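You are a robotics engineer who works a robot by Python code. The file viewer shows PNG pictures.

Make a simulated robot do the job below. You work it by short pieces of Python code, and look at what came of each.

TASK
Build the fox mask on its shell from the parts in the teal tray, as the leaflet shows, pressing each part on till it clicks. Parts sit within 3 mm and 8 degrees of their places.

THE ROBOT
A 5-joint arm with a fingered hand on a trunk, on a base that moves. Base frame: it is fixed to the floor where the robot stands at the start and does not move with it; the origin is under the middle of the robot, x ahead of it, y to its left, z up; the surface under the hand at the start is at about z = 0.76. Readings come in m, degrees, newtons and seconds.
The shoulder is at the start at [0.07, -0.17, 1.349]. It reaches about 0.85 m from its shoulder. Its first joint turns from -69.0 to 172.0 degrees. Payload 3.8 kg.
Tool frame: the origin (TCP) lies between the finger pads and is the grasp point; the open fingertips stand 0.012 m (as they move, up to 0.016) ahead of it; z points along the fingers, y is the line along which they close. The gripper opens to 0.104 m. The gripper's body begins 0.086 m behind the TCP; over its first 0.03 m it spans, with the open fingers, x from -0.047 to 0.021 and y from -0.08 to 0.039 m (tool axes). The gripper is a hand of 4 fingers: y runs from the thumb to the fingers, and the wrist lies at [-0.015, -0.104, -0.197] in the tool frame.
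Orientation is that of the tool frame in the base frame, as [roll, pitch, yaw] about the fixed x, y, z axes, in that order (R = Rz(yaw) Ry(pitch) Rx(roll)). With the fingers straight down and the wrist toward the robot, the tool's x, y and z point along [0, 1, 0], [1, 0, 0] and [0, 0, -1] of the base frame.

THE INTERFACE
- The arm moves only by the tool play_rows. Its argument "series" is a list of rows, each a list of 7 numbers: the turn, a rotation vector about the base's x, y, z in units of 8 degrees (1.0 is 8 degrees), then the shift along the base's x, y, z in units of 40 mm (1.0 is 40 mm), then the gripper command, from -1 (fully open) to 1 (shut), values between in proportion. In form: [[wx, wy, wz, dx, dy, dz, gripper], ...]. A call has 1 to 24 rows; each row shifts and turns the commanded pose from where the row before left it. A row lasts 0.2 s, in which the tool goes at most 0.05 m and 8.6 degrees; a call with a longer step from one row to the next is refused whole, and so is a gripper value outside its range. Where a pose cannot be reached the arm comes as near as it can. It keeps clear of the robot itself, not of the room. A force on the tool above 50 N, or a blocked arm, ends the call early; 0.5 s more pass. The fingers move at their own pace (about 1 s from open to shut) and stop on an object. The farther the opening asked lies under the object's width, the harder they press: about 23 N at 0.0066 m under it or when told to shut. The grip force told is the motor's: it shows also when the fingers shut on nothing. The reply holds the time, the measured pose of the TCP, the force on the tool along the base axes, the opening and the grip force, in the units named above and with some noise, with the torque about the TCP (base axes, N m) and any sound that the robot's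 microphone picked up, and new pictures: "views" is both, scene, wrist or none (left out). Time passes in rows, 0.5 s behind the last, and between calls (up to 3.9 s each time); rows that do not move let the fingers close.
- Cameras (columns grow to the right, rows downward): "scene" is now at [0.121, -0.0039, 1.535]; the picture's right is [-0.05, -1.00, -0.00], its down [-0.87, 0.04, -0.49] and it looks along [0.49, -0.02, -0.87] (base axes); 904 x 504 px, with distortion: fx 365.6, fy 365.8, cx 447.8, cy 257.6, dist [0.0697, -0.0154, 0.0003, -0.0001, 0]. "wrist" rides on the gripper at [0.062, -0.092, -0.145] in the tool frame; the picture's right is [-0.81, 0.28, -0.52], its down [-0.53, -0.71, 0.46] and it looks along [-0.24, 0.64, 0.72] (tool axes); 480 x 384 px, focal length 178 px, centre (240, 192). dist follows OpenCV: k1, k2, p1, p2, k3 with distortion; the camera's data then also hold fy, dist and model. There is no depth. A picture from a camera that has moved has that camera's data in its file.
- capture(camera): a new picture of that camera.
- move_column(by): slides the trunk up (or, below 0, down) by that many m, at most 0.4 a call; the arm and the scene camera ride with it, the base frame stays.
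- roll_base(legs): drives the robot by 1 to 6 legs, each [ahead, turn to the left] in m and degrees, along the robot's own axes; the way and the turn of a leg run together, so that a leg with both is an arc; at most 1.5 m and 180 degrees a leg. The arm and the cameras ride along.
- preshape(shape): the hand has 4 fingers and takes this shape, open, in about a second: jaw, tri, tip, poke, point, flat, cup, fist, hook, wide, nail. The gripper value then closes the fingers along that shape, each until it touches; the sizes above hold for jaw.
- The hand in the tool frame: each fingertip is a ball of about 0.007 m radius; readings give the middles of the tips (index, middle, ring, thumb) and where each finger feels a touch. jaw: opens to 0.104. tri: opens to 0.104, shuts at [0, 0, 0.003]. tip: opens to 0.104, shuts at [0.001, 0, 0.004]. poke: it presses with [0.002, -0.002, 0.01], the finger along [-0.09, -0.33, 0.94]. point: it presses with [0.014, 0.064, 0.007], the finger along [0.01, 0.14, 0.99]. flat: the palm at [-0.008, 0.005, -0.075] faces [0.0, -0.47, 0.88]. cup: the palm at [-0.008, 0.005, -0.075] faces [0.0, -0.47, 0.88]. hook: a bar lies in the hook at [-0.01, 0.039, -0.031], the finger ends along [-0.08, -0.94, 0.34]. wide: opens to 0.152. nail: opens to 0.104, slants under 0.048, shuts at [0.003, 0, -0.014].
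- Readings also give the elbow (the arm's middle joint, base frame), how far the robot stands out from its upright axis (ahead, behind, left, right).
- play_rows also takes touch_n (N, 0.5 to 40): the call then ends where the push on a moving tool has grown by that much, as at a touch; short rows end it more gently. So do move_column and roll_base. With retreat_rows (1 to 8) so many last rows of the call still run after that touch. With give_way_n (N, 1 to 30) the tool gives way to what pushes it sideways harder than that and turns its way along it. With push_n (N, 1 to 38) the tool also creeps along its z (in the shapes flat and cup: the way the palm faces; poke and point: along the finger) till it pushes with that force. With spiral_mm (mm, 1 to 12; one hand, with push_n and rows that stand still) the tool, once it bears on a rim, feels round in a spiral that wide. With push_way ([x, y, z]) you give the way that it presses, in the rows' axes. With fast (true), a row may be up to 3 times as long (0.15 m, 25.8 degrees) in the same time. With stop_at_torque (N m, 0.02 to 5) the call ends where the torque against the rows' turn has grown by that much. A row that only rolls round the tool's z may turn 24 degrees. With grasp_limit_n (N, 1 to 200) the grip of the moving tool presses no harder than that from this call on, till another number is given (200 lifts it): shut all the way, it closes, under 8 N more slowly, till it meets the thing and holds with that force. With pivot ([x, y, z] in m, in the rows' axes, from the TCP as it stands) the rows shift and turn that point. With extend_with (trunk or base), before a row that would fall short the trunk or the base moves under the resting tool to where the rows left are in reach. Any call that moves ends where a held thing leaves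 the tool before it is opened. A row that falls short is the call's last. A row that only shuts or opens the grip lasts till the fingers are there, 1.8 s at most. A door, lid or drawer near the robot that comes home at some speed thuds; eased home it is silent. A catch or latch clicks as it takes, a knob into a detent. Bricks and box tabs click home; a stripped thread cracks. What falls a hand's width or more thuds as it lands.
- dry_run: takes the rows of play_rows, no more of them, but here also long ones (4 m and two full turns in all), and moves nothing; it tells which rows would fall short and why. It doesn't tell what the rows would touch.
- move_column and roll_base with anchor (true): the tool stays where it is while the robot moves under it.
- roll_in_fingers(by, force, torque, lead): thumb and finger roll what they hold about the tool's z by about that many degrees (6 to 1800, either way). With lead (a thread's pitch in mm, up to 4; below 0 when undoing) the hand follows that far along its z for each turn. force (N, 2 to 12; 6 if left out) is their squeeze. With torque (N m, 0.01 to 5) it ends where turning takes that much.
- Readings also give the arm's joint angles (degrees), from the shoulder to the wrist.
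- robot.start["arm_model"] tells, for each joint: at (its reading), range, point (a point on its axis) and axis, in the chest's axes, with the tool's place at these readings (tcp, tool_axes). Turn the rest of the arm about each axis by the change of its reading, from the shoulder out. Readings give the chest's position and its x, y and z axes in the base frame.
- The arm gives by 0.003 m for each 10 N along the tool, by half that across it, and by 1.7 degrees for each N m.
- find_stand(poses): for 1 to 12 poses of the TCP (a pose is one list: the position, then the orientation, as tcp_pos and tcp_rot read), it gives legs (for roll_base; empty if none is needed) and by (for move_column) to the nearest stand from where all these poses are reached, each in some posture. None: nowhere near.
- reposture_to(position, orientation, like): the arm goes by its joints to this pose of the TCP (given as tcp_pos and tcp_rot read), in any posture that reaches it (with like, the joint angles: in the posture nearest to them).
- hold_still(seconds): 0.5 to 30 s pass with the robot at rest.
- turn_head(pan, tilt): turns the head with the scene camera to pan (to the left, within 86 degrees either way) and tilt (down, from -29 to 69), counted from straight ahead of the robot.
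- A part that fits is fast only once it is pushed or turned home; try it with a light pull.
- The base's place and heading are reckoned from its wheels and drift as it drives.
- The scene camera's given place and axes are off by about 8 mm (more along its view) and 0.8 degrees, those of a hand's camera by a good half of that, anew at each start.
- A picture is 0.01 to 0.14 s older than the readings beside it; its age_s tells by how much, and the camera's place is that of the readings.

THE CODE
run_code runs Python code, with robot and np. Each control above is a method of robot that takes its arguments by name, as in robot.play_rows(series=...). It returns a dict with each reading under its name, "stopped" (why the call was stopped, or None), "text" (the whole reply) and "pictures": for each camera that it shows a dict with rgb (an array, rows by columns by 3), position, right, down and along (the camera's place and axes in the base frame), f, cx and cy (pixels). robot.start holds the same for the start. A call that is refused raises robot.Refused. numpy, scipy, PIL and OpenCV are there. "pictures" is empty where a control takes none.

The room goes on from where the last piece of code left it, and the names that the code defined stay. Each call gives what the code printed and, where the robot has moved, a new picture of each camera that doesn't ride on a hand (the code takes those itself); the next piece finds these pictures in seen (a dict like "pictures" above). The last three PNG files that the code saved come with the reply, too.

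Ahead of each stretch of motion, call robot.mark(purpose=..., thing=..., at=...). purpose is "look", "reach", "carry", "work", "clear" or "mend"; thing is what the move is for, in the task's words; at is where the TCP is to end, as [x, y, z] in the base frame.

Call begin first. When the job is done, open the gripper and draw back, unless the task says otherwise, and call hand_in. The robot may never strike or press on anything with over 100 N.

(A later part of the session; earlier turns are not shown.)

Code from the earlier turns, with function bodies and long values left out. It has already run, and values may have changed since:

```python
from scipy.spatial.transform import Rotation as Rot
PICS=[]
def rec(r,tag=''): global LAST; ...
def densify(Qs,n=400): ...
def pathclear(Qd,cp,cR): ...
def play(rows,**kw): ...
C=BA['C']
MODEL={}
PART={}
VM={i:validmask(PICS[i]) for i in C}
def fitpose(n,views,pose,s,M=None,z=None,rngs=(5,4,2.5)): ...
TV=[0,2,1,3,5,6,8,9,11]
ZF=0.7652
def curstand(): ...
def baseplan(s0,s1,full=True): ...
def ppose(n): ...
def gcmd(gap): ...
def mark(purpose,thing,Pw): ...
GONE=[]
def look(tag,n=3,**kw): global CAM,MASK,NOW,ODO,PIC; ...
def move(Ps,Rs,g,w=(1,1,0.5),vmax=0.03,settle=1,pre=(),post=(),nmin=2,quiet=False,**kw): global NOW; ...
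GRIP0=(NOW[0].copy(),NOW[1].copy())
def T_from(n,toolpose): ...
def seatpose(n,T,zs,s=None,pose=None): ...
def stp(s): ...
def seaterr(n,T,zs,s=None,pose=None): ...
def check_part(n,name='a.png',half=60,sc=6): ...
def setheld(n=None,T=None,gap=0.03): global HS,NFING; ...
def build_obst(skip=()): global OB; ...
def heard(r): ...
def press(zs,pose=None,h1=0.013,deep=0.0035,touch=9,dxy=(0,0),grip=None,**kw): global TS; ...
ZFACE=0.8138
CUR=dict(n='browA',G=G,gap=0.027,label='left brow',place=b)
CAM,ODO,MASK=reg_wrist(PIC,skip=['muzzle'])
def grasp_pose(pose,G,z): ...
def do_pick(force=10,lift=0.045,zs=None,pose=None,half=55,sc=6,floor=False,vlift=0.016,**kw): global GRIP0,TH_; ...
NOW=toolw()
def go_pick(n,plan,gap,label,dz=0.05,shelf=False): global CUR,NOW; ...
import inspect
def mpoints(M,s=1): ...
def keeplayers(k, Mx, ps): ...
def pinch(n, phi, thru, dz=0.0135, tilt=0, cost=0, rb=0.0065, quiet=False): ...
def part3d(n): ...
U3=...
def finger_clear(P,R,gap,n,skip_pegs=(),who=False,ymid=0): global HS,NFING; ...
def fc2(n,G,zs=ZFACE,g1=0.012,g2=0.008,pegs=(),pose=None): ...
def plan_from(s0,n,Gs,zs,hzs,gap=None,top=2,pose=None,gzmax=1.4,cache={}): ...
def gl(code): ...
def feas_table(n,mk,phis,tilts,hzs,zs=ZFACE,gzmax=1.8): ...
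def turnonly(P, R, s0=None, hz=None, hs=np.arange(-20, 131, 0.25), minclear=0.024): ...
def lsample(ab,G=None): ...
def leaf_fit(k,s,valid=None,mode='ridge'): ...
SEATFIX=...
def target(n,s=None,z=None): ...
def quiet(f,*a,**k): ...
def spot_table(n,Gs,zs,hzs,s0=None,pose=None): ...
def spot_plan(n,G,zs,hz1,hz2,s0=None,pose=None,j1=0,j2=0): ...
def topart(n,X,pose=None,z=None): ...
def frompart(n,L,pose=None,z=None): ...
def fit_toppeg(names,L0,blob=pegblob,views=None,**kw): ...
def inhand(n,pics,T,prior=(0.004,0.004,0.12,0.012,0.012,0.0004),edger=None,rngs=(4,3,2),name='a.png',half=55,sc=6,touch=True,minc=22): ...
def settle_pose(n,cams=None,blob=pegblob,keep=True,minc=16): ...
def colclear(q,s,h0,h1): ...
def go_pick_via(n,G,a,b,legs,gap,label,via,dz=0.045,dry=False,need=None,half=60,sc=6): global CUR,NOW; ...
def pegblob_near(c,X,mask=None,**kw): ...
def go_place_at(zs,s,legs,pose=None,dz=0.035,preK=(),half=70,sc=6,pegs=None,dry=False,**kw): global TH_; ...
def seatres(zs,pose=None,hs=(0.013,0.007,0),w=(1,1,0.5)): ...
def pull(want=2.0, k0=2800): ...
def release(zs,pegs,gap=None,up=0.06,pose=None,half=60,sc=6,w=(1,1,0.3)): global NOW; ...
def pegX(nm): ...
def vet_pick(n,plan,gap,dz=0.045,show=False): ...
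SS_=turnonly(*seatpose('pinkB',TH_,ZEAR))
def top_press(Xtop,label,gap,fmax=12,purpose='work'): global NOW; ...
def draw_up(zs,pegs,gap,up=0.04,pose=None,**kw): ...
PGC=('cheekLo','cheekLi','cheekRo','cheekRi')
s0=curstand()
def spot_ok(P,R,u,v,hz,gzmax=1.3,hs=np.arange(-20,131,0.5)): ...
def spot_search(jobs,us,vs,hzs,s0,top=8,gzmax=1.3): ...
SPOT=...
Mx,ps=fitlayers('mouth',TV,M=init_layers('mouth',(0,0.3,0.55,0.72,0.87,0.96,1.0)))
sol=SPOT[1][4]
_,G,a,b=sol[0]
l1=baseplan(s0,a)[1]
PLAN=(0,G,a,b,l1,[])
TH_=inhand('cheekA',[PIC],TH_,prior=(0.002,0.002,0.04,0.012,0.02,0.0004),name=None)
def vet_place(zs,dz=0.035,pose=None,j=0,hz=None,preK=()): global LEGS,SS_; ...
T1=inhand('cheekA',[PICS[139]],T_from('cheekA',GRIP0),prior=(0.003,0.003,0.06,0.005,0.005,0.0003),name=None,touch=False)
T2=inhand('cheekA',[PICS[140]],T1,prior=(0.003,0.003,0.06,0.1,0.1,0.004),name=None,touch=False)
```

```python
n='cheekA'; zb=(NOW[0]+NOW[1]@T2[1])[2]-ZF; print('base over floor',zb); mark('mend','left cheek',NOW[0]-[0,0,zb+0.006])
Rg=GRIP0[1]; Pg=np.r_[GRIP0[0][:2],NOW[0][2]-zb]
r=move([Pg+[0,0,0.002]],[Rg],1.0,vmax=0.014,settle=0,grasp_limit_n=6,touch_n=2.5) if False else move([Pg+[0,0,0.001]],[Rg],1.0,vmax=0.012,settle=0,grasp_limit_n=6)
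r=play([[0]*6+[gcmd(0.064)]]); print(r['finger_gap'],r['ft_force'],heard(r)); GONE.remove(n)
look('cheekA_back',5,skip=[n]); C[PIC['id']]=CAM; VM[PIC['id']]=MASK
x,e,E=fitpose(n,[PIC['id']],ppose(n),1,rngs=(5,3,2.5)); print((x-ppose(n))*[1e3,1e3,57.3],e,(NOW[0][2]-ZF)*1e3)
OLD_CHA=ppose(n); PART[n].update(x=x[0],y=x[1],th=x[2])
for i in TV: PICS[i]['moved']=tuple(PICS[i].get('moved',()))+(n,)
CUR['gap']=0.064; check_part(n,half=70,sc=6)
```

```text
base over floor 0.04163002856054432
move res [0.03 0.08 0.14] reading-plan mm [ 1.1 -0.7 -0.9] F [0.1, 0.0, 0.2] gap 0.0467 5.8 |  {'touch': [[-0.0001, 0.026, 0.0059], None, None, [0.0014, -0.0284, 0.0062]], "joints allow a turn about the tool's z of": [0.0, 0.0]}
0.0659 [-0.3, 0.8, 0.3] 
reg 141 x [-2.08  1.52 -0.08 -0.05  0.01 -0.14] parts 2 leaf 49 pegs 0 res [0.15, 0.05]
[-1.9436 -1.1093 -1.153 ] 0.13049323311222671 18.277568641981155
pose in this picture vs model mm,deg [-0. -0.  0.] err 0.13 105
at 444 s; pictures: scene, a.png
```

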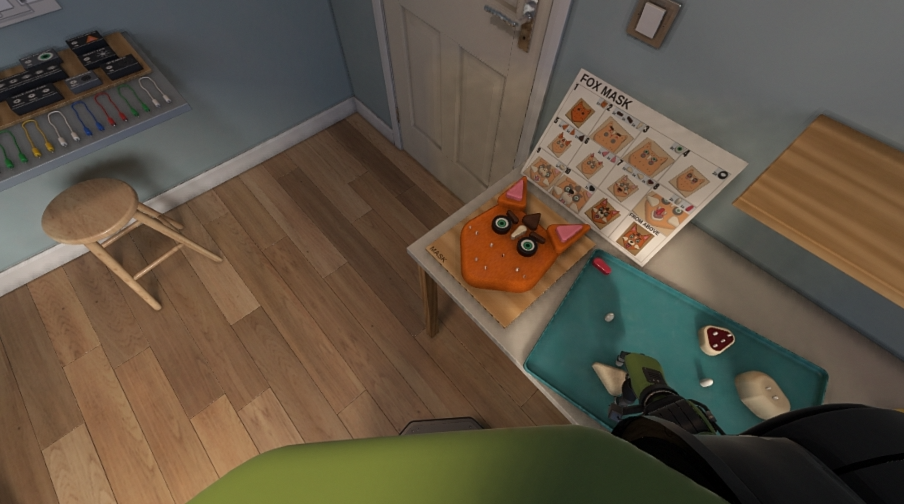

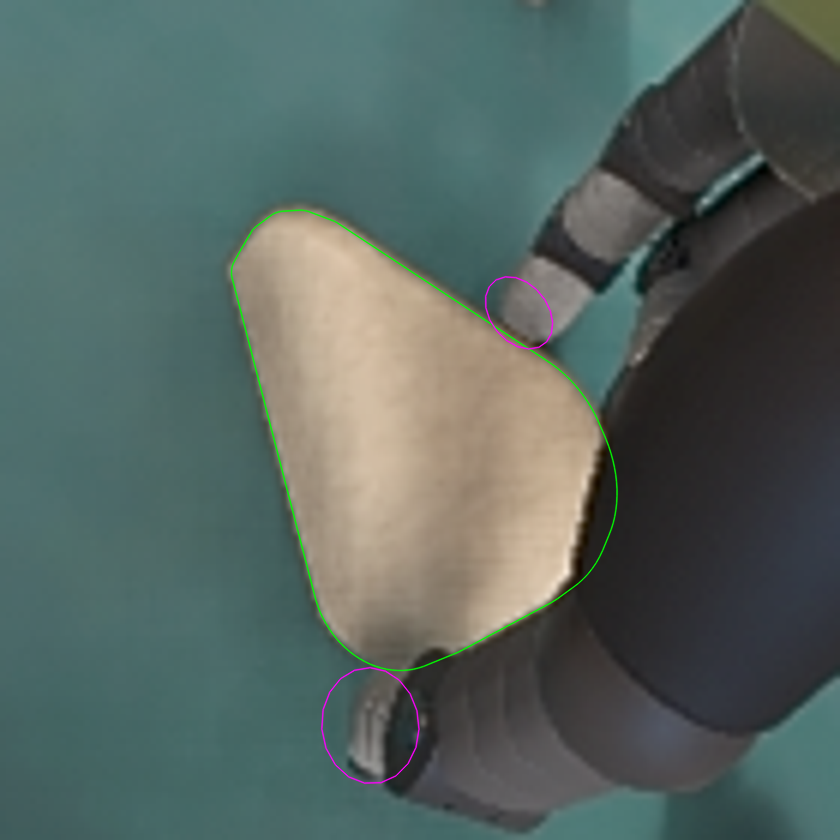

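```python
def slide_check(n,ig,il):
    T1=inhand(n,[PICS[ig]],T_from(n,GRIP0),prior=(0.003,0.003,0.06,0.005,0.005,0.0003),name=None,touch=False)
    T2=inhand(n,[PICS[il]],T1,prior=(0.0015,0.0015,0.05,0.03,0.05,0.002),name=None,touch=False); print('slid mm',((T2[1]-T1[1])*1e3).round(1),PICS[ig]['state']['touch'],PICS[il]['state']['touch']); return T2
CUR['G']=dict(CUR['G'],dz=0.012); G=CUR['G']; P,R=grasp_pose(ppose(n),G,ZF)
r=move([P-[0,0,0.003]],[R],gcmd(0.064),vmax=0.003,settle=0,touch_n=1.5)
r=play([[0]*6+[1.0]]*2,grasp_limit_n=6); print('grip',r['finger_gap'],r['gripper_force'],r['ft_force'],r.get('touch'))
look(n+'_grip',skip=[n]); p1=PIC; p1['moved']=(n,); print('tool above floor',(NOW[0][2]-ZF)*1e3,(r['tcp_pos'][2]-ZF)*1e3); GRIP0=(np.r_[NOW[0][:2],ZF+0.012],NOW[1]); GONE.append(n)
mark('carry','left cheek',grasp_pose(target(n),G,ZFACE)[0])
r=move([NOW[0]+[0,0,0.04]],[NOW[1]],1.0,vmax=0.008,settle=0,w=(1,1,0.3)); look(n+'_lift',5)
TH_=slide_check(n,p1['id'],PIC['id']); TH_=inhand(n,[PIC],TH_,prior=(0.002,0.002,0.04,0.012,0.02,0.0005),half=70,sc=6)
```

```text
move res [0.05 0.12 0.23] reading-plan mm [-0.   2.4  2.4] F [-0.9, 1.1, 0.5] gap 0.0648 0.1 | stopped in row 5: the force on the tool changed by as much as was asked; the commanded pose now lies on the row's line, as far along as the tool got {'touch': [[0.0027, 0.0421, 0.0118], None, None, None], "joints allow a turn about the tool's z of": [0.0, 0.0], 'stopped in row 5': "the force on the tool changed by as much as was asked; the commanded pose now lies on the row's line, as far along as the tool got"}
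grip 0.0505 6.2 [0.6, 0.6, 1.2] [[0.0009, 0.0285, 0.0049], None, None, [-0.0009, -0.0276, 0.003]]
reg 142 x [ 1.2  -0.65  0.01 -0.05  0.06 -0.5 ] parts 2 leaf 44 pegs 0 res [0.16, 0.06]
tool above floor 11.913622919207612 11.099999999999998
move res [0.05 0.17 0.75] reading-plan mm [-0.2  0.9 -0.7] F [0.1, -0.5, -0.3] gap 0.0498 6.3 |  {'touch': [[-0.0002, 0.0258, 0.004], None, None, [-0.0005, -0.0278, 0.0031]], "joints allow a turn about the tool's z of": [0.0, 0.0]}
reg 143 x [ 1.07 -0.23  0.01 -0.03 -0.06 -0.6 ] parts 2 leaf 56 pegs 1 res [0.22, 0.04, 0.15]
inhand d [-0.29  0.65  1.11 -0.08  0.07  0.11] sd [0.11 0.25 0.25 0.28 0.27 0.28] n [142] res [0.13] touch None pegs 0
inhand d [ 0.48 -0.46 -0.47 -0.82  1.28 -0.27] sd [0.16 0.71 0.71 1.03 0.95 0.8 ] n [139] res [0.08] touch None pegs 0
slid mm [-0.3 -0.5  0.2] [[0.0009, 0.0285, 0.0049], None, None, [-0.0009, -0.0276, 0.003]] [[-0.0002, 0.0258, 0.004], None, None, [-0.0005, -0.0278, 0.0031]]
inhand d [ 0.01 -0.18  0.04 -0.08  0.16  0.17] sd [0.12 0.34 0.47 0.59 0.69 0.37] n [139] res [0.08] touch [-1.5 -1. ] pegs 0
at 451 s; pictures: scene, a.png
```

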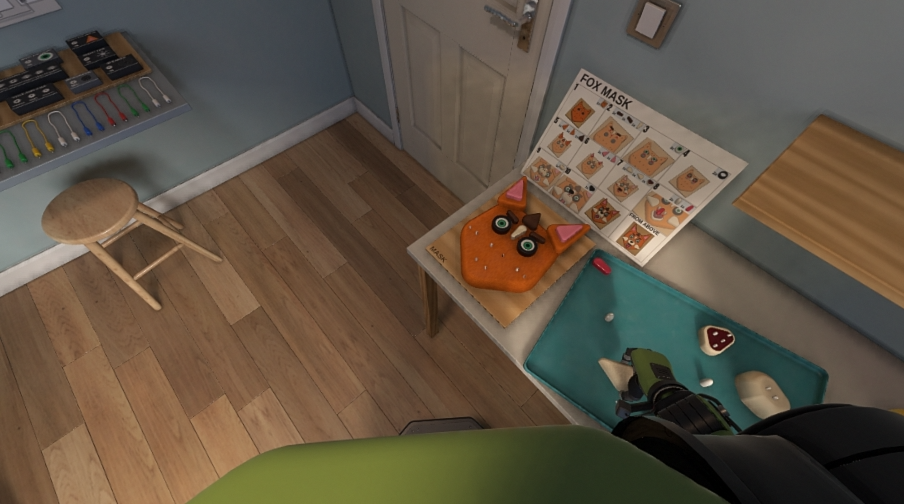

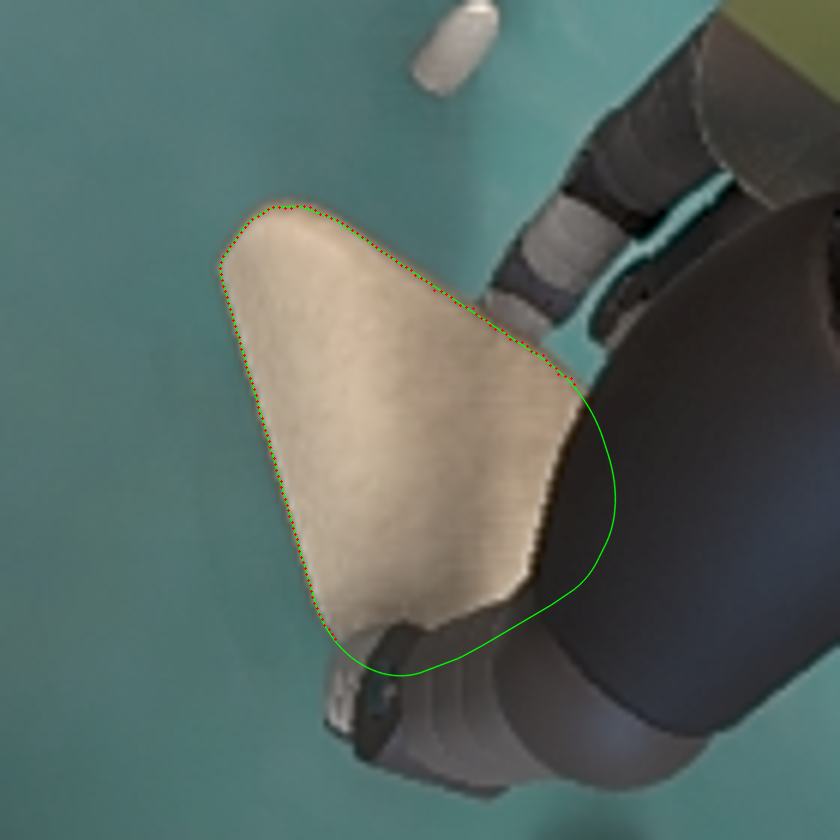

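```python
TR=vet_place(ZFACE)
go_place_at(ZFACE,SS_,LEGS,dz=0.035,half=75,sc=6,prior=(0.002,0.002,0.04,0.012,0.03,0.0008),name=None); seatres(ZFACE)
```

```text
turn only: u -0.011 v 0.242 h 82 hz 1.42 gz 0.93 gxy 0.00 q [-14.  39.  76. -54.  81.] clear 0.043
residual seat [-0.    0.07  0.03] hover [ 0.16 -2.09 -2.  ] [-17.  42.  85. -61.  86.]
carry q [-19.  45.  91. -66.  88.] sweep 0.029 knots 1 1 len [39.  6.] legs [[0.0, 48.77]] | u -0.011 v 0.242 h 82 hz 1.42 gz 0.00 gxy 0.00 q [-13.  39.  76. -54.  81.]
first leg {'table': 0.024, 'shell': 0.21, 'parts': 0.06, 'shelf': 0.07, 'leaf': 0.168, 'wall': 0.285}
sweep 0.029
last leg {'table': 0.068, 'shell': 0.025, 'parts': 0.026, 'shelf': 0.244, 'leaf': 0.245, 'wall': 0.448}
residual seat [-0.    0.07  0.03] hover [ 0.16 -2.09 -2.  ] [-17.  42.  85. -61.  86.]
carry q [-19.  45.  91. -66.  88.] sweep 0.029 knots 1 1 len [39.  6.] legs [[0.0, 48.77]] | u -0.011 v 0.242 h 82 hz 1.42 gz 0.00 gxy 0.00 q [-13.  39.  76. -54.  81.]
first leg {'table': 0.024, 'shell': 0.21, 'parts': 0.06, 'shelf': 0.07, 'leaf': 0.168, 'wall': 0.285}
err mm [0.2 0.7 0. ] deg [-0.03 -0.15  0.34] dq [-0.3  0.2  0.5 -0.   0.2] rows 10 
scene reg n 21 e 0.08 shift mm -2.0 -1.4 deg -0.55 | stand u -0.011 v 0.240 h 83.1
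residual at the target [ 0.01 -0.14 -0.06]
err mm [-0.6 -0.6  0.7] deg [ 0.22 -0.25  0.28] dq [-0.5  0.2  0.4  0.1  0.2] rows 3 
reg 145 x [-0.55  0.55  0.15 -0.    0.06 -0.24] parts 0 leaf 11 pegs 4 res [0.05, 0.09]
inhand d [ 0.47  0.76  0.   -0.04 -4.31 -0.25] sd [0.16 0.4  0.52 0.61 0.83 0.46] n [136] res [0.14] touch [ 0.1 -1.5] pegs 0
seat error mm (up,left,z) [ 1.6  -1.54 34.97] deg (about up,left,z) [-2.8 -4.4 -1.8]
h 0.013 residual (up,left,z) [ 0.6 -1.1 -0.5] [-18.  42.  80. -52.  89.]
h 0.007 residual (up,left,z) [ 0.4 -0.8 -0.4] [-17.  41.  79. -51.  88.]
h 0 residual (up,left,z) [ 0.3 -0.5 -0.3] [-17.  40.  77. -49.  87.]
at 457 s; pictures: scene, b.png
```

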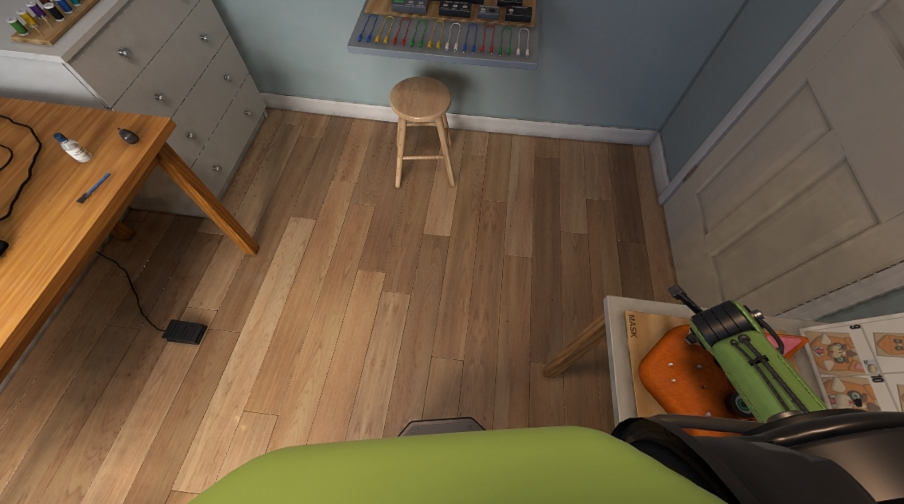

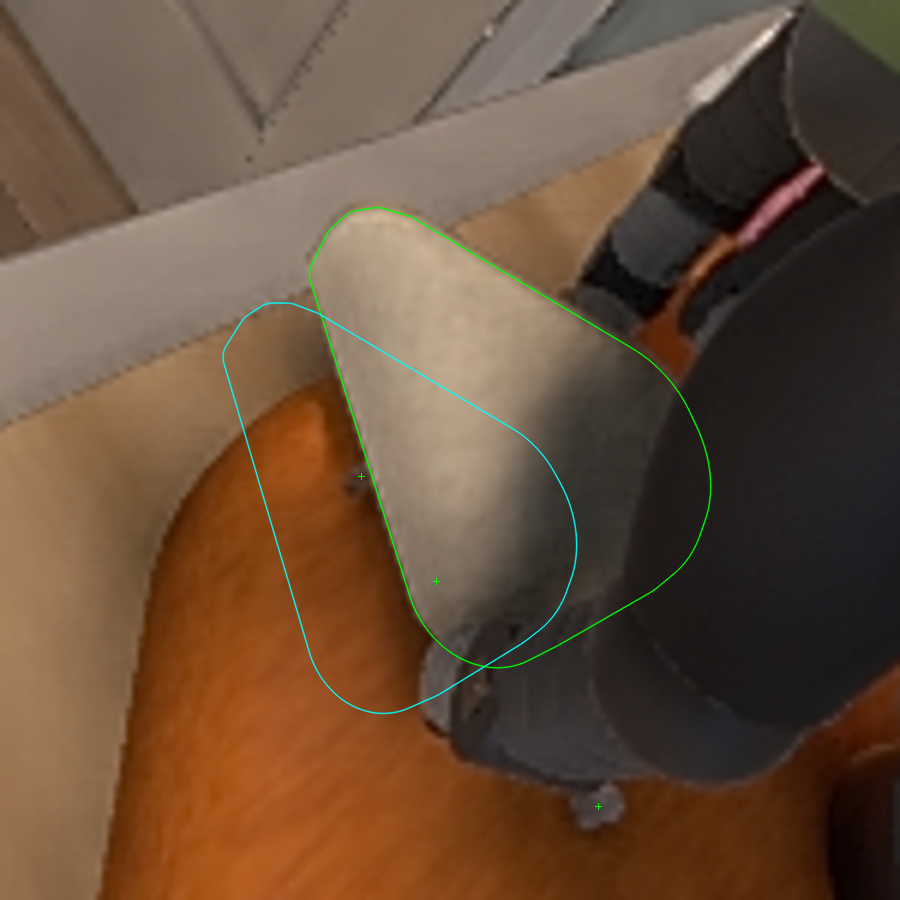

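```python
TH_=inhand('cheekA',[PIC],TH_,prior=(0.002,0.002,0.04,0.012,0.04,0.0006),half=70,sc=5,minc=16); seaterr('cheekA',TH_,ZFACE)
sn=press(ZFACE,name='b.png',half=70,sc=6,touch=7,minc=16); print(sn)
```

```text
inhand d [-0.24  0.29 -0.61 -0.2  -1.4  -0.03] sd [0.17 0.36 0.5  0.61 0.83 0.4 ] n [139] res [0.14] touch [-0.2 -1.2] pegs 0
seat error mm (up,left,z) [ 1.89 -1.41 34.84] deg (about up,left,z) [-4.1 -4.9 -2.4]
move res [ 0.06 -0.31 -0.16] reading-plan mm [-3.5  1.3  2.4] F [0.7, -0.7, 2.7] gap 0.0498 6.2 | stopped in row 13: the force on the tool changed by as much as was asked; the commanded pose now lies on the row's line, as far along as the tool got {'touch': [[-0.0008, 0.0281, 0.0034], None, None, [-0.0023, -0.0283, 0.0042]], "joints allow a turn about the tool's z of": [40.0, -10.0], 'stopped in row 13': "the force on the tool changed by as much as was asked; the commanded pose now lies on the row's line, as far along as the tool got"}
reg 146 x [ 0.03 -0.46  0.06 -0.04  0.05  0.98] parts 0 leaf 24 pegs 4 res [0.04, 0.19]
inhand d [ 0.49  0.46  0.09  0.11 -0.99  0.76] sd [0.19 0.34 0.59 1.11 0.84 0.39] n [137] res [0.15] touch [-0.8  1. ] pegs 0
seat error mm (up,left,z) [-0.97 -0.73 -0.47] deg (about up,left,z) [-0.7 -0.9 -0.4]
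False
at 460 s; pictures: scene, a.png, b.png
```

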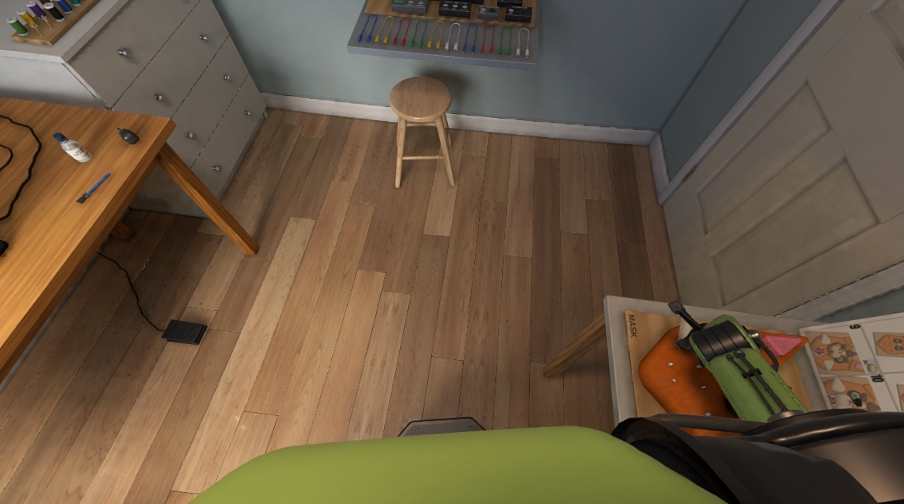

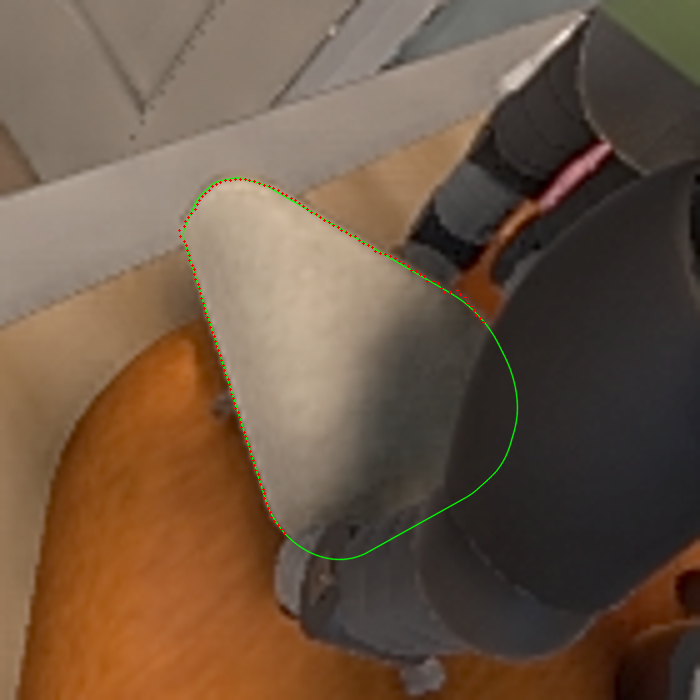

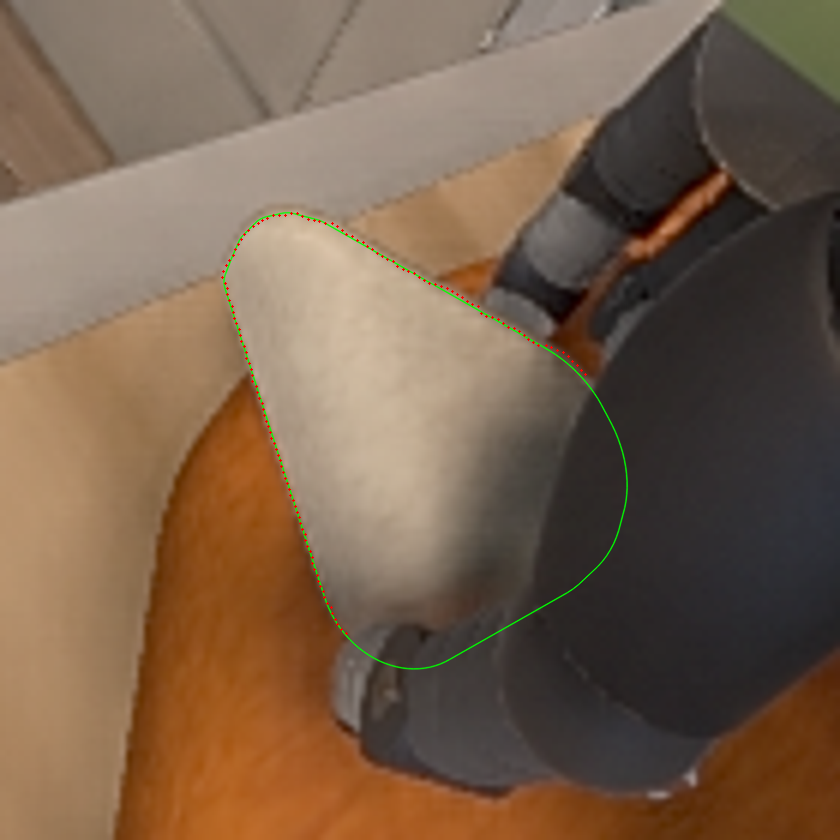

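```python
Xtop=(pegX('cheekLo')+pegX('cheekLi'))/2; Xtop[2]=ZFACE+0.0247+0.001
sn=top_press(Xtop,'left cheek',0.066); print(sn)
if sn: draw_up(ZFACE,{'cheekLo','cheekLi'},0.04,up=0.04,half=70,sc=6); ab,tn=settle_pose('cheekA')
```

```text
move res [ 0.48 -1.91 -0.99] reading-plan mm [0.4 0.1 0. ] F [-0.3, 0.8, -0.1] gap 0.0658 0.0 |  {"joints allow a turn about the tool's z of": [20.0, -20.0]}
move res [ 0.51 -2.15 -1.24] reading-plan mm [2.1 1.2 0. ] F [0.1, 0.0, 0.5] gap 0.0378 0.1 |  {"joints allow a turn about the tool's z of": [20.0, -10.0]}
reg 147 x [ 1.38  0.7  -0.02 -0.04  0.06  0.31] parts 0 leaf 15 pegs 4 res [0.04, 0.17]
move res [ 0.3  -1.38 -0.94] reading-plan mm [1.1 1.3 4.3] F [0.7, 0.0, -0.3] gap 0.0003 6.0 | stopped in row 7: the force on the tool changed by as much as was asked; the commanded pose now lies on the row's line, as far along as the tool got {"joints allow a turn about the tool's z of": [30.0, -10.0], 'heard': 'snap', 'stopped in row 7': "the force on the tool changed by as much as was asked; the commanded pose now lies on the row's line, as far along as the tool got"}
tool over the top 10.299999999999976
True
move res [ 0.7  -2.47 -0.88] reading-plan mm [-1.  -0.8 -2. ] F [0.1, 0.2, -1.0] gap 0.0374 0.0 |  {"joints allow a turn about the tool's z of": [10.0, -30.0]}
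heard: 
reg 148 x [-1.16 -0.3  -0.11 -0.04 -0.02  0.26] parts 0 leaf 7 pegs 5 res [0.06, 0.15]
cheekA seated off by (up,left) mm [-1.57 -0.09] deg 0.8 edges 146
cheekA vs REF (up,outward) mm [-2.17 -0.59] turn (left version) 0.10 edges [146] pegs []
at 468 s; pictures: scene, a.png
```

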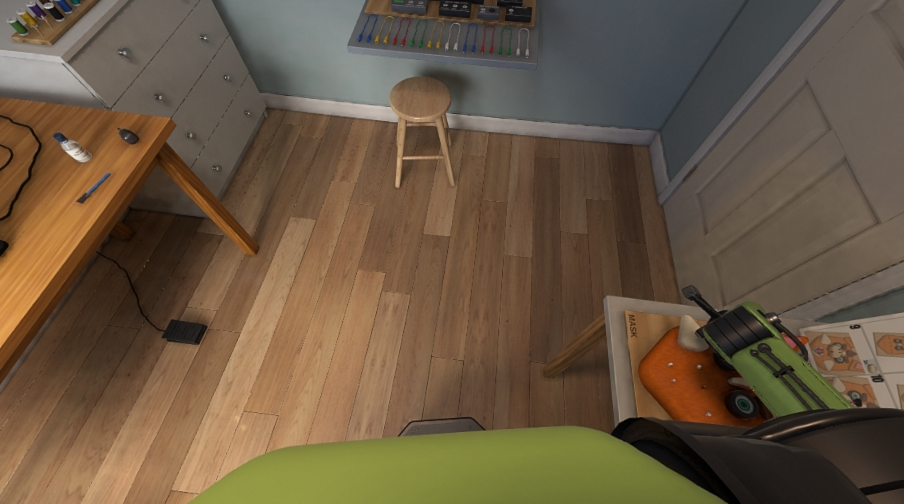

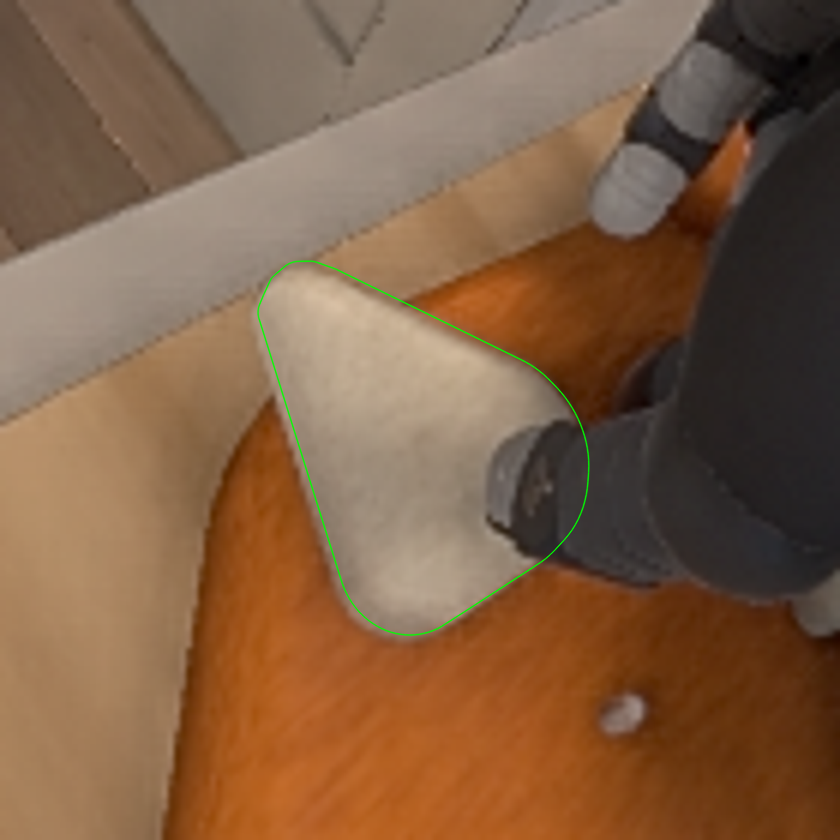

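```python
SEATFIX.update(cheek=(-0.0019,-0.0006,0),mouth=(-0.0012,0,0),muzzle=(-0.0018,0,0))
s_=inspect.getsource(top_press).replace("vmax=0.005,settle=1,nmin=3,w=(1,1,0.4))","vmax=0.005,settle=0,post=[gcmd(0.001)],nmin=3,w=(1,1,0.4))"); exec(s_,globals()); TOPPRESS_SRC=s_
cc=MODEL['cheek']['c']; build_obst(); G=pinch('cheekB',-103,cc[0,:2],dz=0.012); fc2('cheekB',G,g1=0.012,g2=0.008,pegs=PGC)
PLAN=spot_plan('cheekB',G,ZFACE,None,None)
if vet_pick('cheekB',PLAN,G['w']+0.012,dz=0.05): go_pick('cheekB',PLAN,G['w']+0.012,'right cheek',dz=0.05); check_part('cheekB',half=75,sc=6)
```

```text
cheekB phi -103 width 80.0 contact angles [ 2. -2.] centroid off the line -3.8
    cheekB -103 0 pick 38.8 rim 5  place 10.0 muzR 2
turn only: u -0.011 v 0.241 h 32 hz 1.42 gz 1.04 gxy 0.00 q [-24.  28.  85. -86. 135.] clear 0.038
turn only: u -0.011 v 0.241 h 50 hz 1.42 gz 0.56 gxy 0.00 q [  32.   14.   35. -103.  160.] clear 0.044
carry q [-24.  48.  92. -59.  97.] sweep 0.033 knots 0 1 len [ 0. 37.] legs [[0.0, -50.96]] | u -0.011 v 0.241 h 32 hz 1.42 gz 1.04 gxy 0.00 q [-24.  28.  85. -86. 135.]
{'table': 0.035, 'shell': 0.049, 'parts': 0.027, 'shelf': 0.067, 'leaf': 0.103, 'wall': 0.259}
carry q [-24.  48.  92. -59.  97.] sweep 0.033 knots 0 1 len [ 0. 37.] legs [[0.0, -50.96]] | u -0.011 v 0.241 h 32 hz 1.42 gz 1.04 gxy 0.00 q [-24.  28.  85. -86. 135.]
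scene reg n 129 e 0.05 shift mm 1.5 1.0 deg 0.66 | stand u -0.009 v 0.241 h 31.5
residual at the target [ 0.4   0.17 -0.56]
err mm [ 1.2  1.3 -1.7] deg [ 0.16 -0.14  0.15] dq [ 0.2  0.  -0.1  0.3 -0.2] rows 10 
reg 150 x [ 0.61 -1.67 -0.03 -0.02 -0.08  0.03] parts 4 leaf 0 pegs 0 res [0.16]
pose in this picture vs model mm,deg [-0.02 -0.03 -0.04] err 0.12 111
pose in this picture vs model mm,deg [-0.02 -0.03 -0.04] err 0.12 111
at 474 s; pictures: scene, a.png
```

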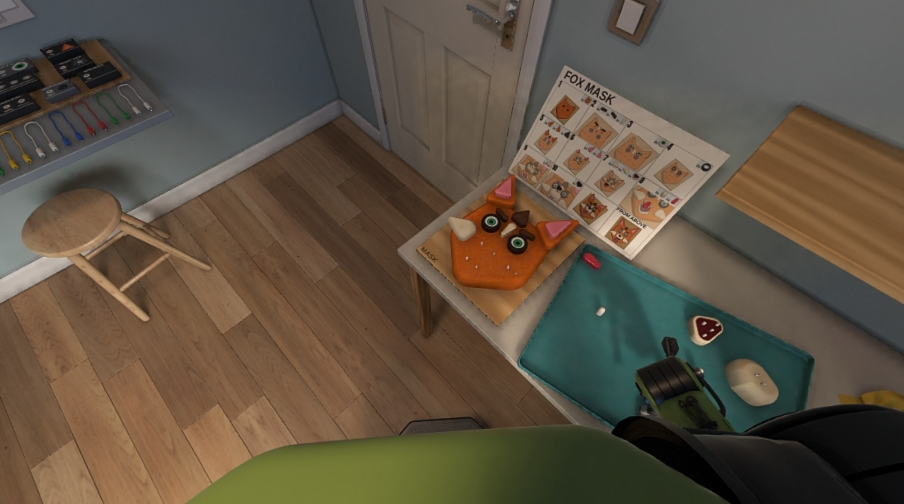

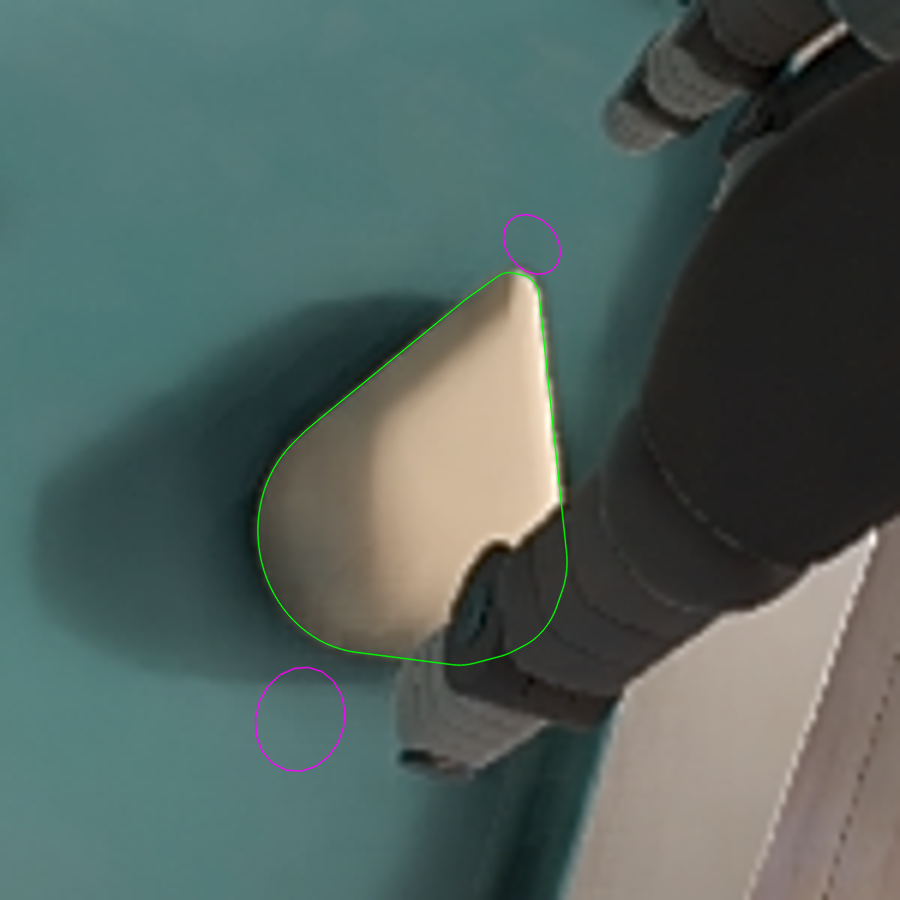

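```python
do_pick(6,lift=0.04,zs=ZFACE,floor=True,vlift=0.007,half=75,sc=4,prior=(0.004,0.004,0.12,0.012,0.02,0.0004))
TH_=slide_check('cheekB',PIC['id']-1,PIC['id'])
```

```text
move res [ 0.73  0.31 -1.03] reading-plan mm [-1.7 -1.7  1.4] F [-0.2, -0.8, 2.6] gap 0.0957 6.1 | stopped in row 16: the force on the tool changed by as much as was asked; the commanded pose now lies on the row's line, as far along as the tool got {'touch': [[0.0, 0.0465, 0.0096], None, None, [0.0001, -0.0458, 0.0086]], "joints allow a turn about the tool's z of": [0.0, 0.0], 'stopped in row 16': "the force on the tool changed by as much as was asked; the commanded pose now lies on the row's line, as far along as the tool got"}
grip 0.096 5.9 [-0.3, -1.1, 3.3] [[0.0003, 0.047, 0.0081], None, None, [0.001, -0.0459, 0.0087]] 
reg 151 x [-0.18 -0.29 -0.22  0.02  0.02 -0.9 ] parts 2 leaf 0 pegs 0 res [0.46]
tool above floor mm [10.1  9.1 12. ]
move res [-1.23 -0.52  4.55] reading-plan mm [-1.6  0.7 -0.8] F [-1.2, -0.3, -0.7] gap 0.0865 6.0 |  {'touch': [[0.0023, 0.0402, 0.0011], None, None, [0.0023, -0.0397, 0.0003]], "joints allow a turn about the tool's z of": [0.0, 0.0]}
reg 152 x [ 0.8   0.35  0.02  0.02 -0.   -0.51] parts 2 leaf 0 pegs 0 res [0.32]
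inhand d [-0.97  2.04 -0.69  0.55  0.51  0.2 ] sd [0.14 0.22 0.29 0.52 0.81 0.32] n [125, 127] res [0.52, 0.26] touch [3.7 2.8] pegs 0
part in tool mm [-1.9 -6.7 10.1]
Traceback (most recent call last):
  File "code219", line 1, in <module>
    do_pick(6,lift=0.04,zs=ZFACE,floor=True,vlift=0.007,half=75,sc=4,prior=(0.004,0.004,0.12,0.012,0.02,0.0004))
    ~~~~~~~^^^^^^^^^^^^^^^^^^^^^^^^^^^^^^^^^^^^^^^^^^^^^^^^^^^^^^^^^^^^^^^^^^^^^^^^^^^^^^^^^^^^^^^^^^^^^^^^^^^^^
  File "code83", line 16, in do_pick
    assert not r['stopped'] and r['finger_gap']>gap0-0.005,'lost the part'
           ^^^^^^^^^^^^^^^^^^^^^^^^^^^^^^^^^^^^^^^^^^^^^^^
AssertionError: lost the part
at 481 s; pictures: scene, a.png
```

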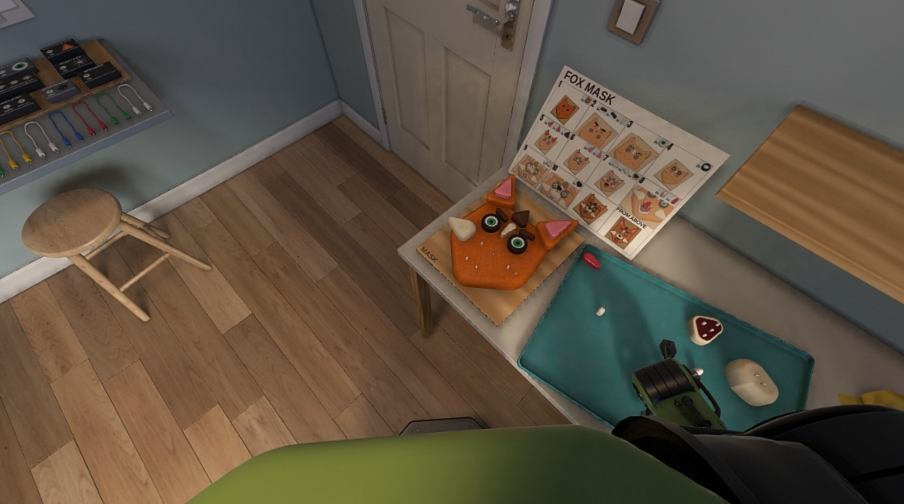

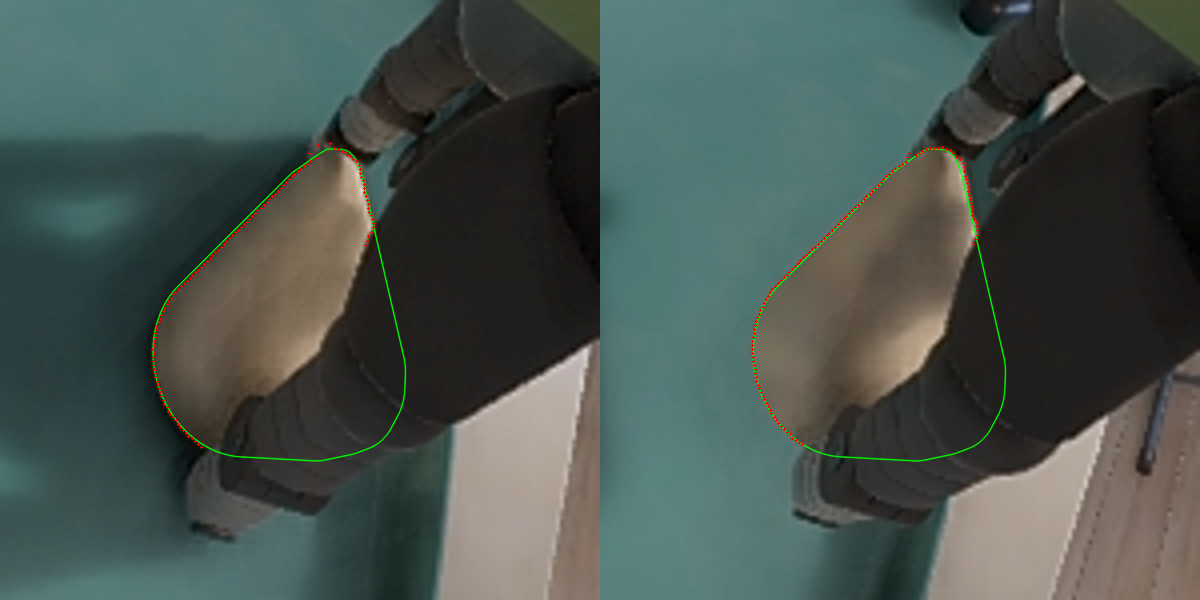

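```python
print(LAST['fingertips'],LAST['touch'])
T2=slide_check('cheekB',151,152)
r=rec(robot.hold_still(seconds=1.0)); print(r['finger_gap'],r['touch'],r.get('mean force'),r['fingertips'][0],r['fingertips'][3]); look('cheekB_hold',5)
T3=inhand('cheekB',[PIC],T2,prior=(0.0015,0.0015,0.05,0.03,0.05,0.002),touch=False,half=75,sc=6); print((T2[1]*1e3).round(1),(T3[1]*1e3).round(1),Rot.from_matrix(T3[0]@T2[0].T).as_rotvec(degrees=True))
```

```text
[[0.0006, 0.0446, 0.0046], [-0.0076, -0.0019, -0.0583], [-0.0247, -0.004, -0.0669], [0.0, -0.0451, 0.0035]] [[0.0023, 0.0402, 0.0011], None, None, [0.0023, -0.0397, 0.0003]]
inhand d [-0.45  1.53 -0.87  0.05 -0.05  0.04] sd [0.1  0.17 0.21 0.26 0.28 0.24] n [124] res [0.08] touch None pegs 0
inhand d [-0.94  0.11 -0.15  0.49  2.33  1.34] sd [0.26 0.46 0.21 0.97 0.88 0.77] n [127] res [0.06] touch None pegs 0
slid mm [ 1.2  0.1 -1.2] [[0.0003, 0.047, 0.0081], None, None, [0.001, -0.0459, 0.0087]] [[0.0023, 0.0402, 0.0011], None, None, [0.0023, -0.0397, 0.0003]]
0.0787 [[0.002, 0.0407, 0.0026], None, None, [0.0022, -0.0386, 0.0016]] [-0.19, -0.25, -0.22] [0.0007, 0.0441, 0.0035] [0.0, -0.0451, 0.0035]
reg 153 x [-0.02  0.18 -0.04  0.01  0.   -0.37] parts 2 leaf 0 pegs 0 res [0.33]
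inhand d [-0.48  0.13  0.73  0.1   1.64  0.96] sd [0.28 0.48 0.23 0.95 0.89 0.79] n [126] res [0.06] touch None pegs 0
[-1.3 -7.1  9. ] [-0.8 -7.   8.1] [-0.1386  1.6248 -0.7543]
at 482 s; pictures: scene, a.png
```

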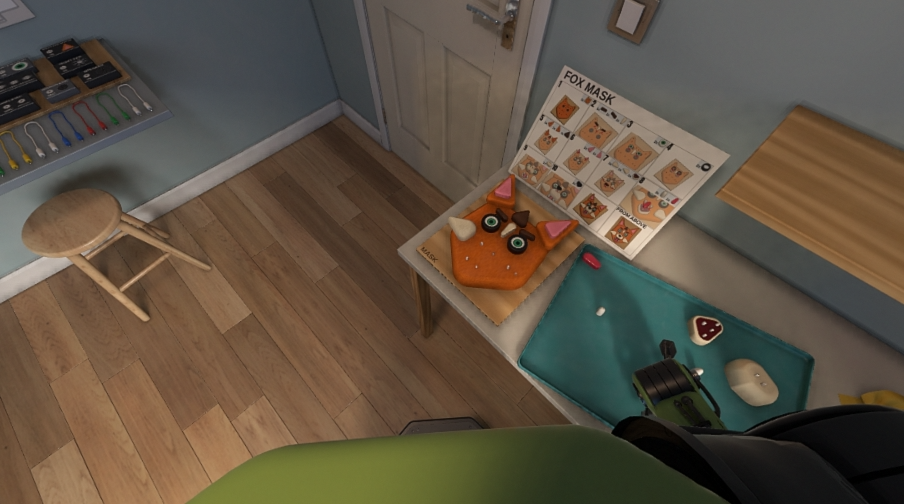

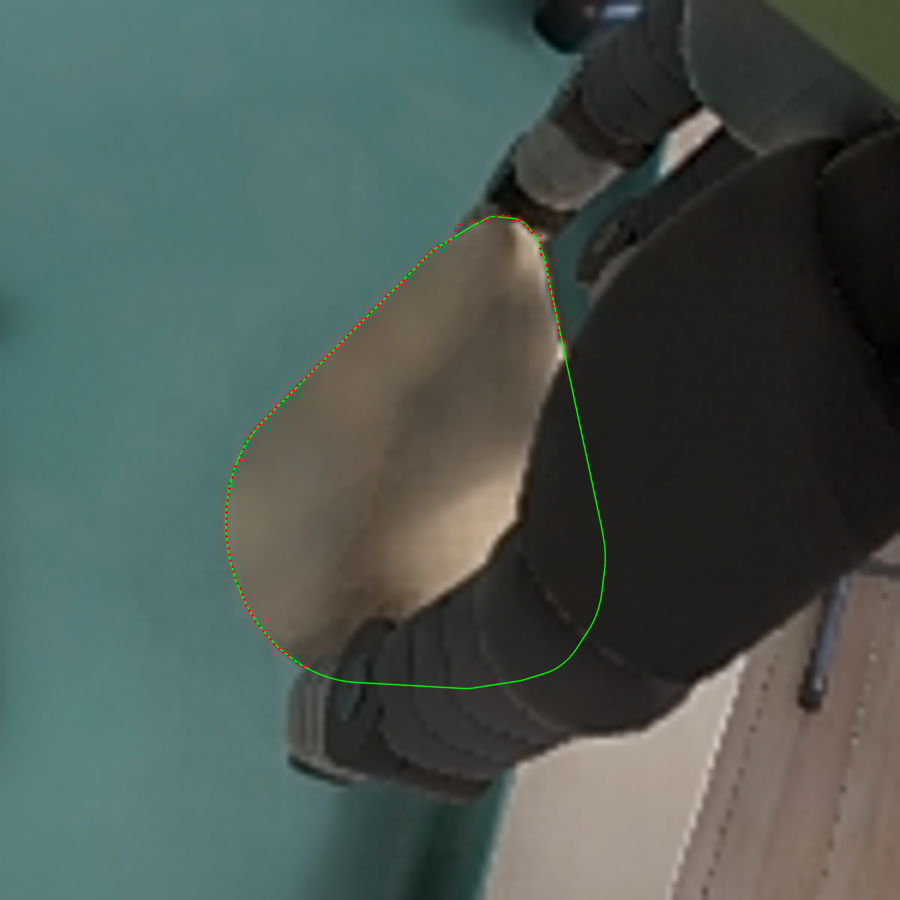

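```python
TH_=inhand('cheekB',[PIC],T3,prior=(0.002,0.002,0.04,0.012,0.04,0.0015),name=None); print((TH_[1]*1e3).round(1),TH_[0][:,2].round(3))
TR=vet_place(ZFACE)
```

```text
inhand d [ 0.18  0.33  0.02  0.44  0.21 -0.51] sd [0.18 0.3  0.22 0.55 0.87 0.5 ] n [124] res [0.07] touch [ 0.8 -1.5] pegs 0
[-0.9 -6.6  8.6] [-0.083 -0.027 -0.996]
turn only: u -0.007 v 0.242 h 46 hz 1.42 gz 0.67 gxy 0.00 q [ 37.  11.  27. -99. 156.] clear 0.042
residual seat [ 0.02  0.   -0.05] hover [-0.29 -0.1   1.93] [  31.   12.   46. -112.  155.]
carry q [  -9.   27.  100. -112.  134.] sweep 0.094 knots 1 6 len [21. 58.] legs [[0.0, 14.5]] | u -0.007 v 0.242 h 46 hz 1.42 gz 0.00 gxy 0.00 q [ 37.  11.  27. -99. 156.]
first leg {'table': 0.022, 'shell': 0.217, 'parts': 0.112, 'shelf': 0.135, 'leaf': 0.266, 'wall': 0.393}
sweep 0.094
last leg {'table': 0.064, 'shell': 0.024, 'parts': 0.027, 'shelf': 0.183, 'leaf': 0.238, 'wall': 0.372}
at 482 s; pictures: none, as the robot has not moved
```

```python
s0=curstand(); go_place_at(ZFACE,dict(s0,h=46.8),[[0,46.8-s0['h']]],dz=0.035,half=80,sc=6,prior=(0.002,0.002,0.04,0.012,0.06,0.001),minc=16); seatres(ZFACE)
```

```text
residual seat [-0.54 -0.08  1.08] hover [-0.55 -0.18  3.57] [  29.   13.   47. -112.  154.]
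carry q [ -10.   27.  100. -112.  134.] sweep 0.093 knots 1 6 len [21. 56.] legs [[0.0, 15.55]] | u -0.007 v 0.242 h 47 hz 1.42 gz 0.00 gxy 0.00 q [  36.   12.   29. -100.  156.]
first leg {'table': 0.022, 'shell': 0.22, 'parts': 0.111, 'shelf': 0.135, 'leaf': 0.267, 'wall': 0.392}
err mm [ 0.1 -0.6  0.2] deg [ 0.03 -0.02  0.12] dq [ 0.1  0.1 -0.2  0.2 -0. ] rows 6 
scene reg n 125 e 0.06 shift mm -3.1 -1.2 deg 0.07 | stand u -0.010 v 0.241 h 47.0
residual at the target [-0.56 -0.05  1.06]
err mm [-0.5  0.1 -0.7] deg [0.09 0.01 0.  ] dq [ 0.1 -0.1 -0.2  0.1  0. ] rows 10 
reg 155 x [-1.66 -3.53 -0.01 -0.01  0.    0.13] parts 0 leaf 0 pegs 3 res [0.07]
inhand d [-0.68  1.01  1.28 -0.07 -1.74 -0.2 ] sd [0.18 0.28 0.23 0.54 1.   0.47] n [129] res [0.13] touch [-0.7 -0.3] pegs 0
seat error mm (up,left,z) [-1.17 -2.71 35.92] deg (about up,left,z) [0.  1.5 4.9]
Traceback (most recent call last):
  File "code222", line 1, in <module>
    s0=curstand(); go_place_at(ZFACE,dict(s0,h=46.8),[[0,46.8-s0['h']]],dz=0.035,half=80,sc=6,prior=(0.002,0.002,0.04,0.012,0.06,0.001),minc=16); seatres(ZFACE)
                   ~~~~~~~~~~~^^^^^^^^^^^^^^^^^^^^^^^^^^^^^^^^^^^^^^^^^^^^^^^^^^^^^^^^^^^^^^^^^^^^^^^^^^^^^^^^^^^^^^^^^^^^^^^^^^^^^^^^^^^^^^^^^^
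  File "code181", line 18, in go_place_at
    assert LAST['finger_gap']>gap0-0.005,'lost the part'
           ^^^^^^^^^^^^^^^^^^^^^^^^^^^^^
AssertionError: lost the part
at 487 s; pictures: scene, a.png, b.png
```

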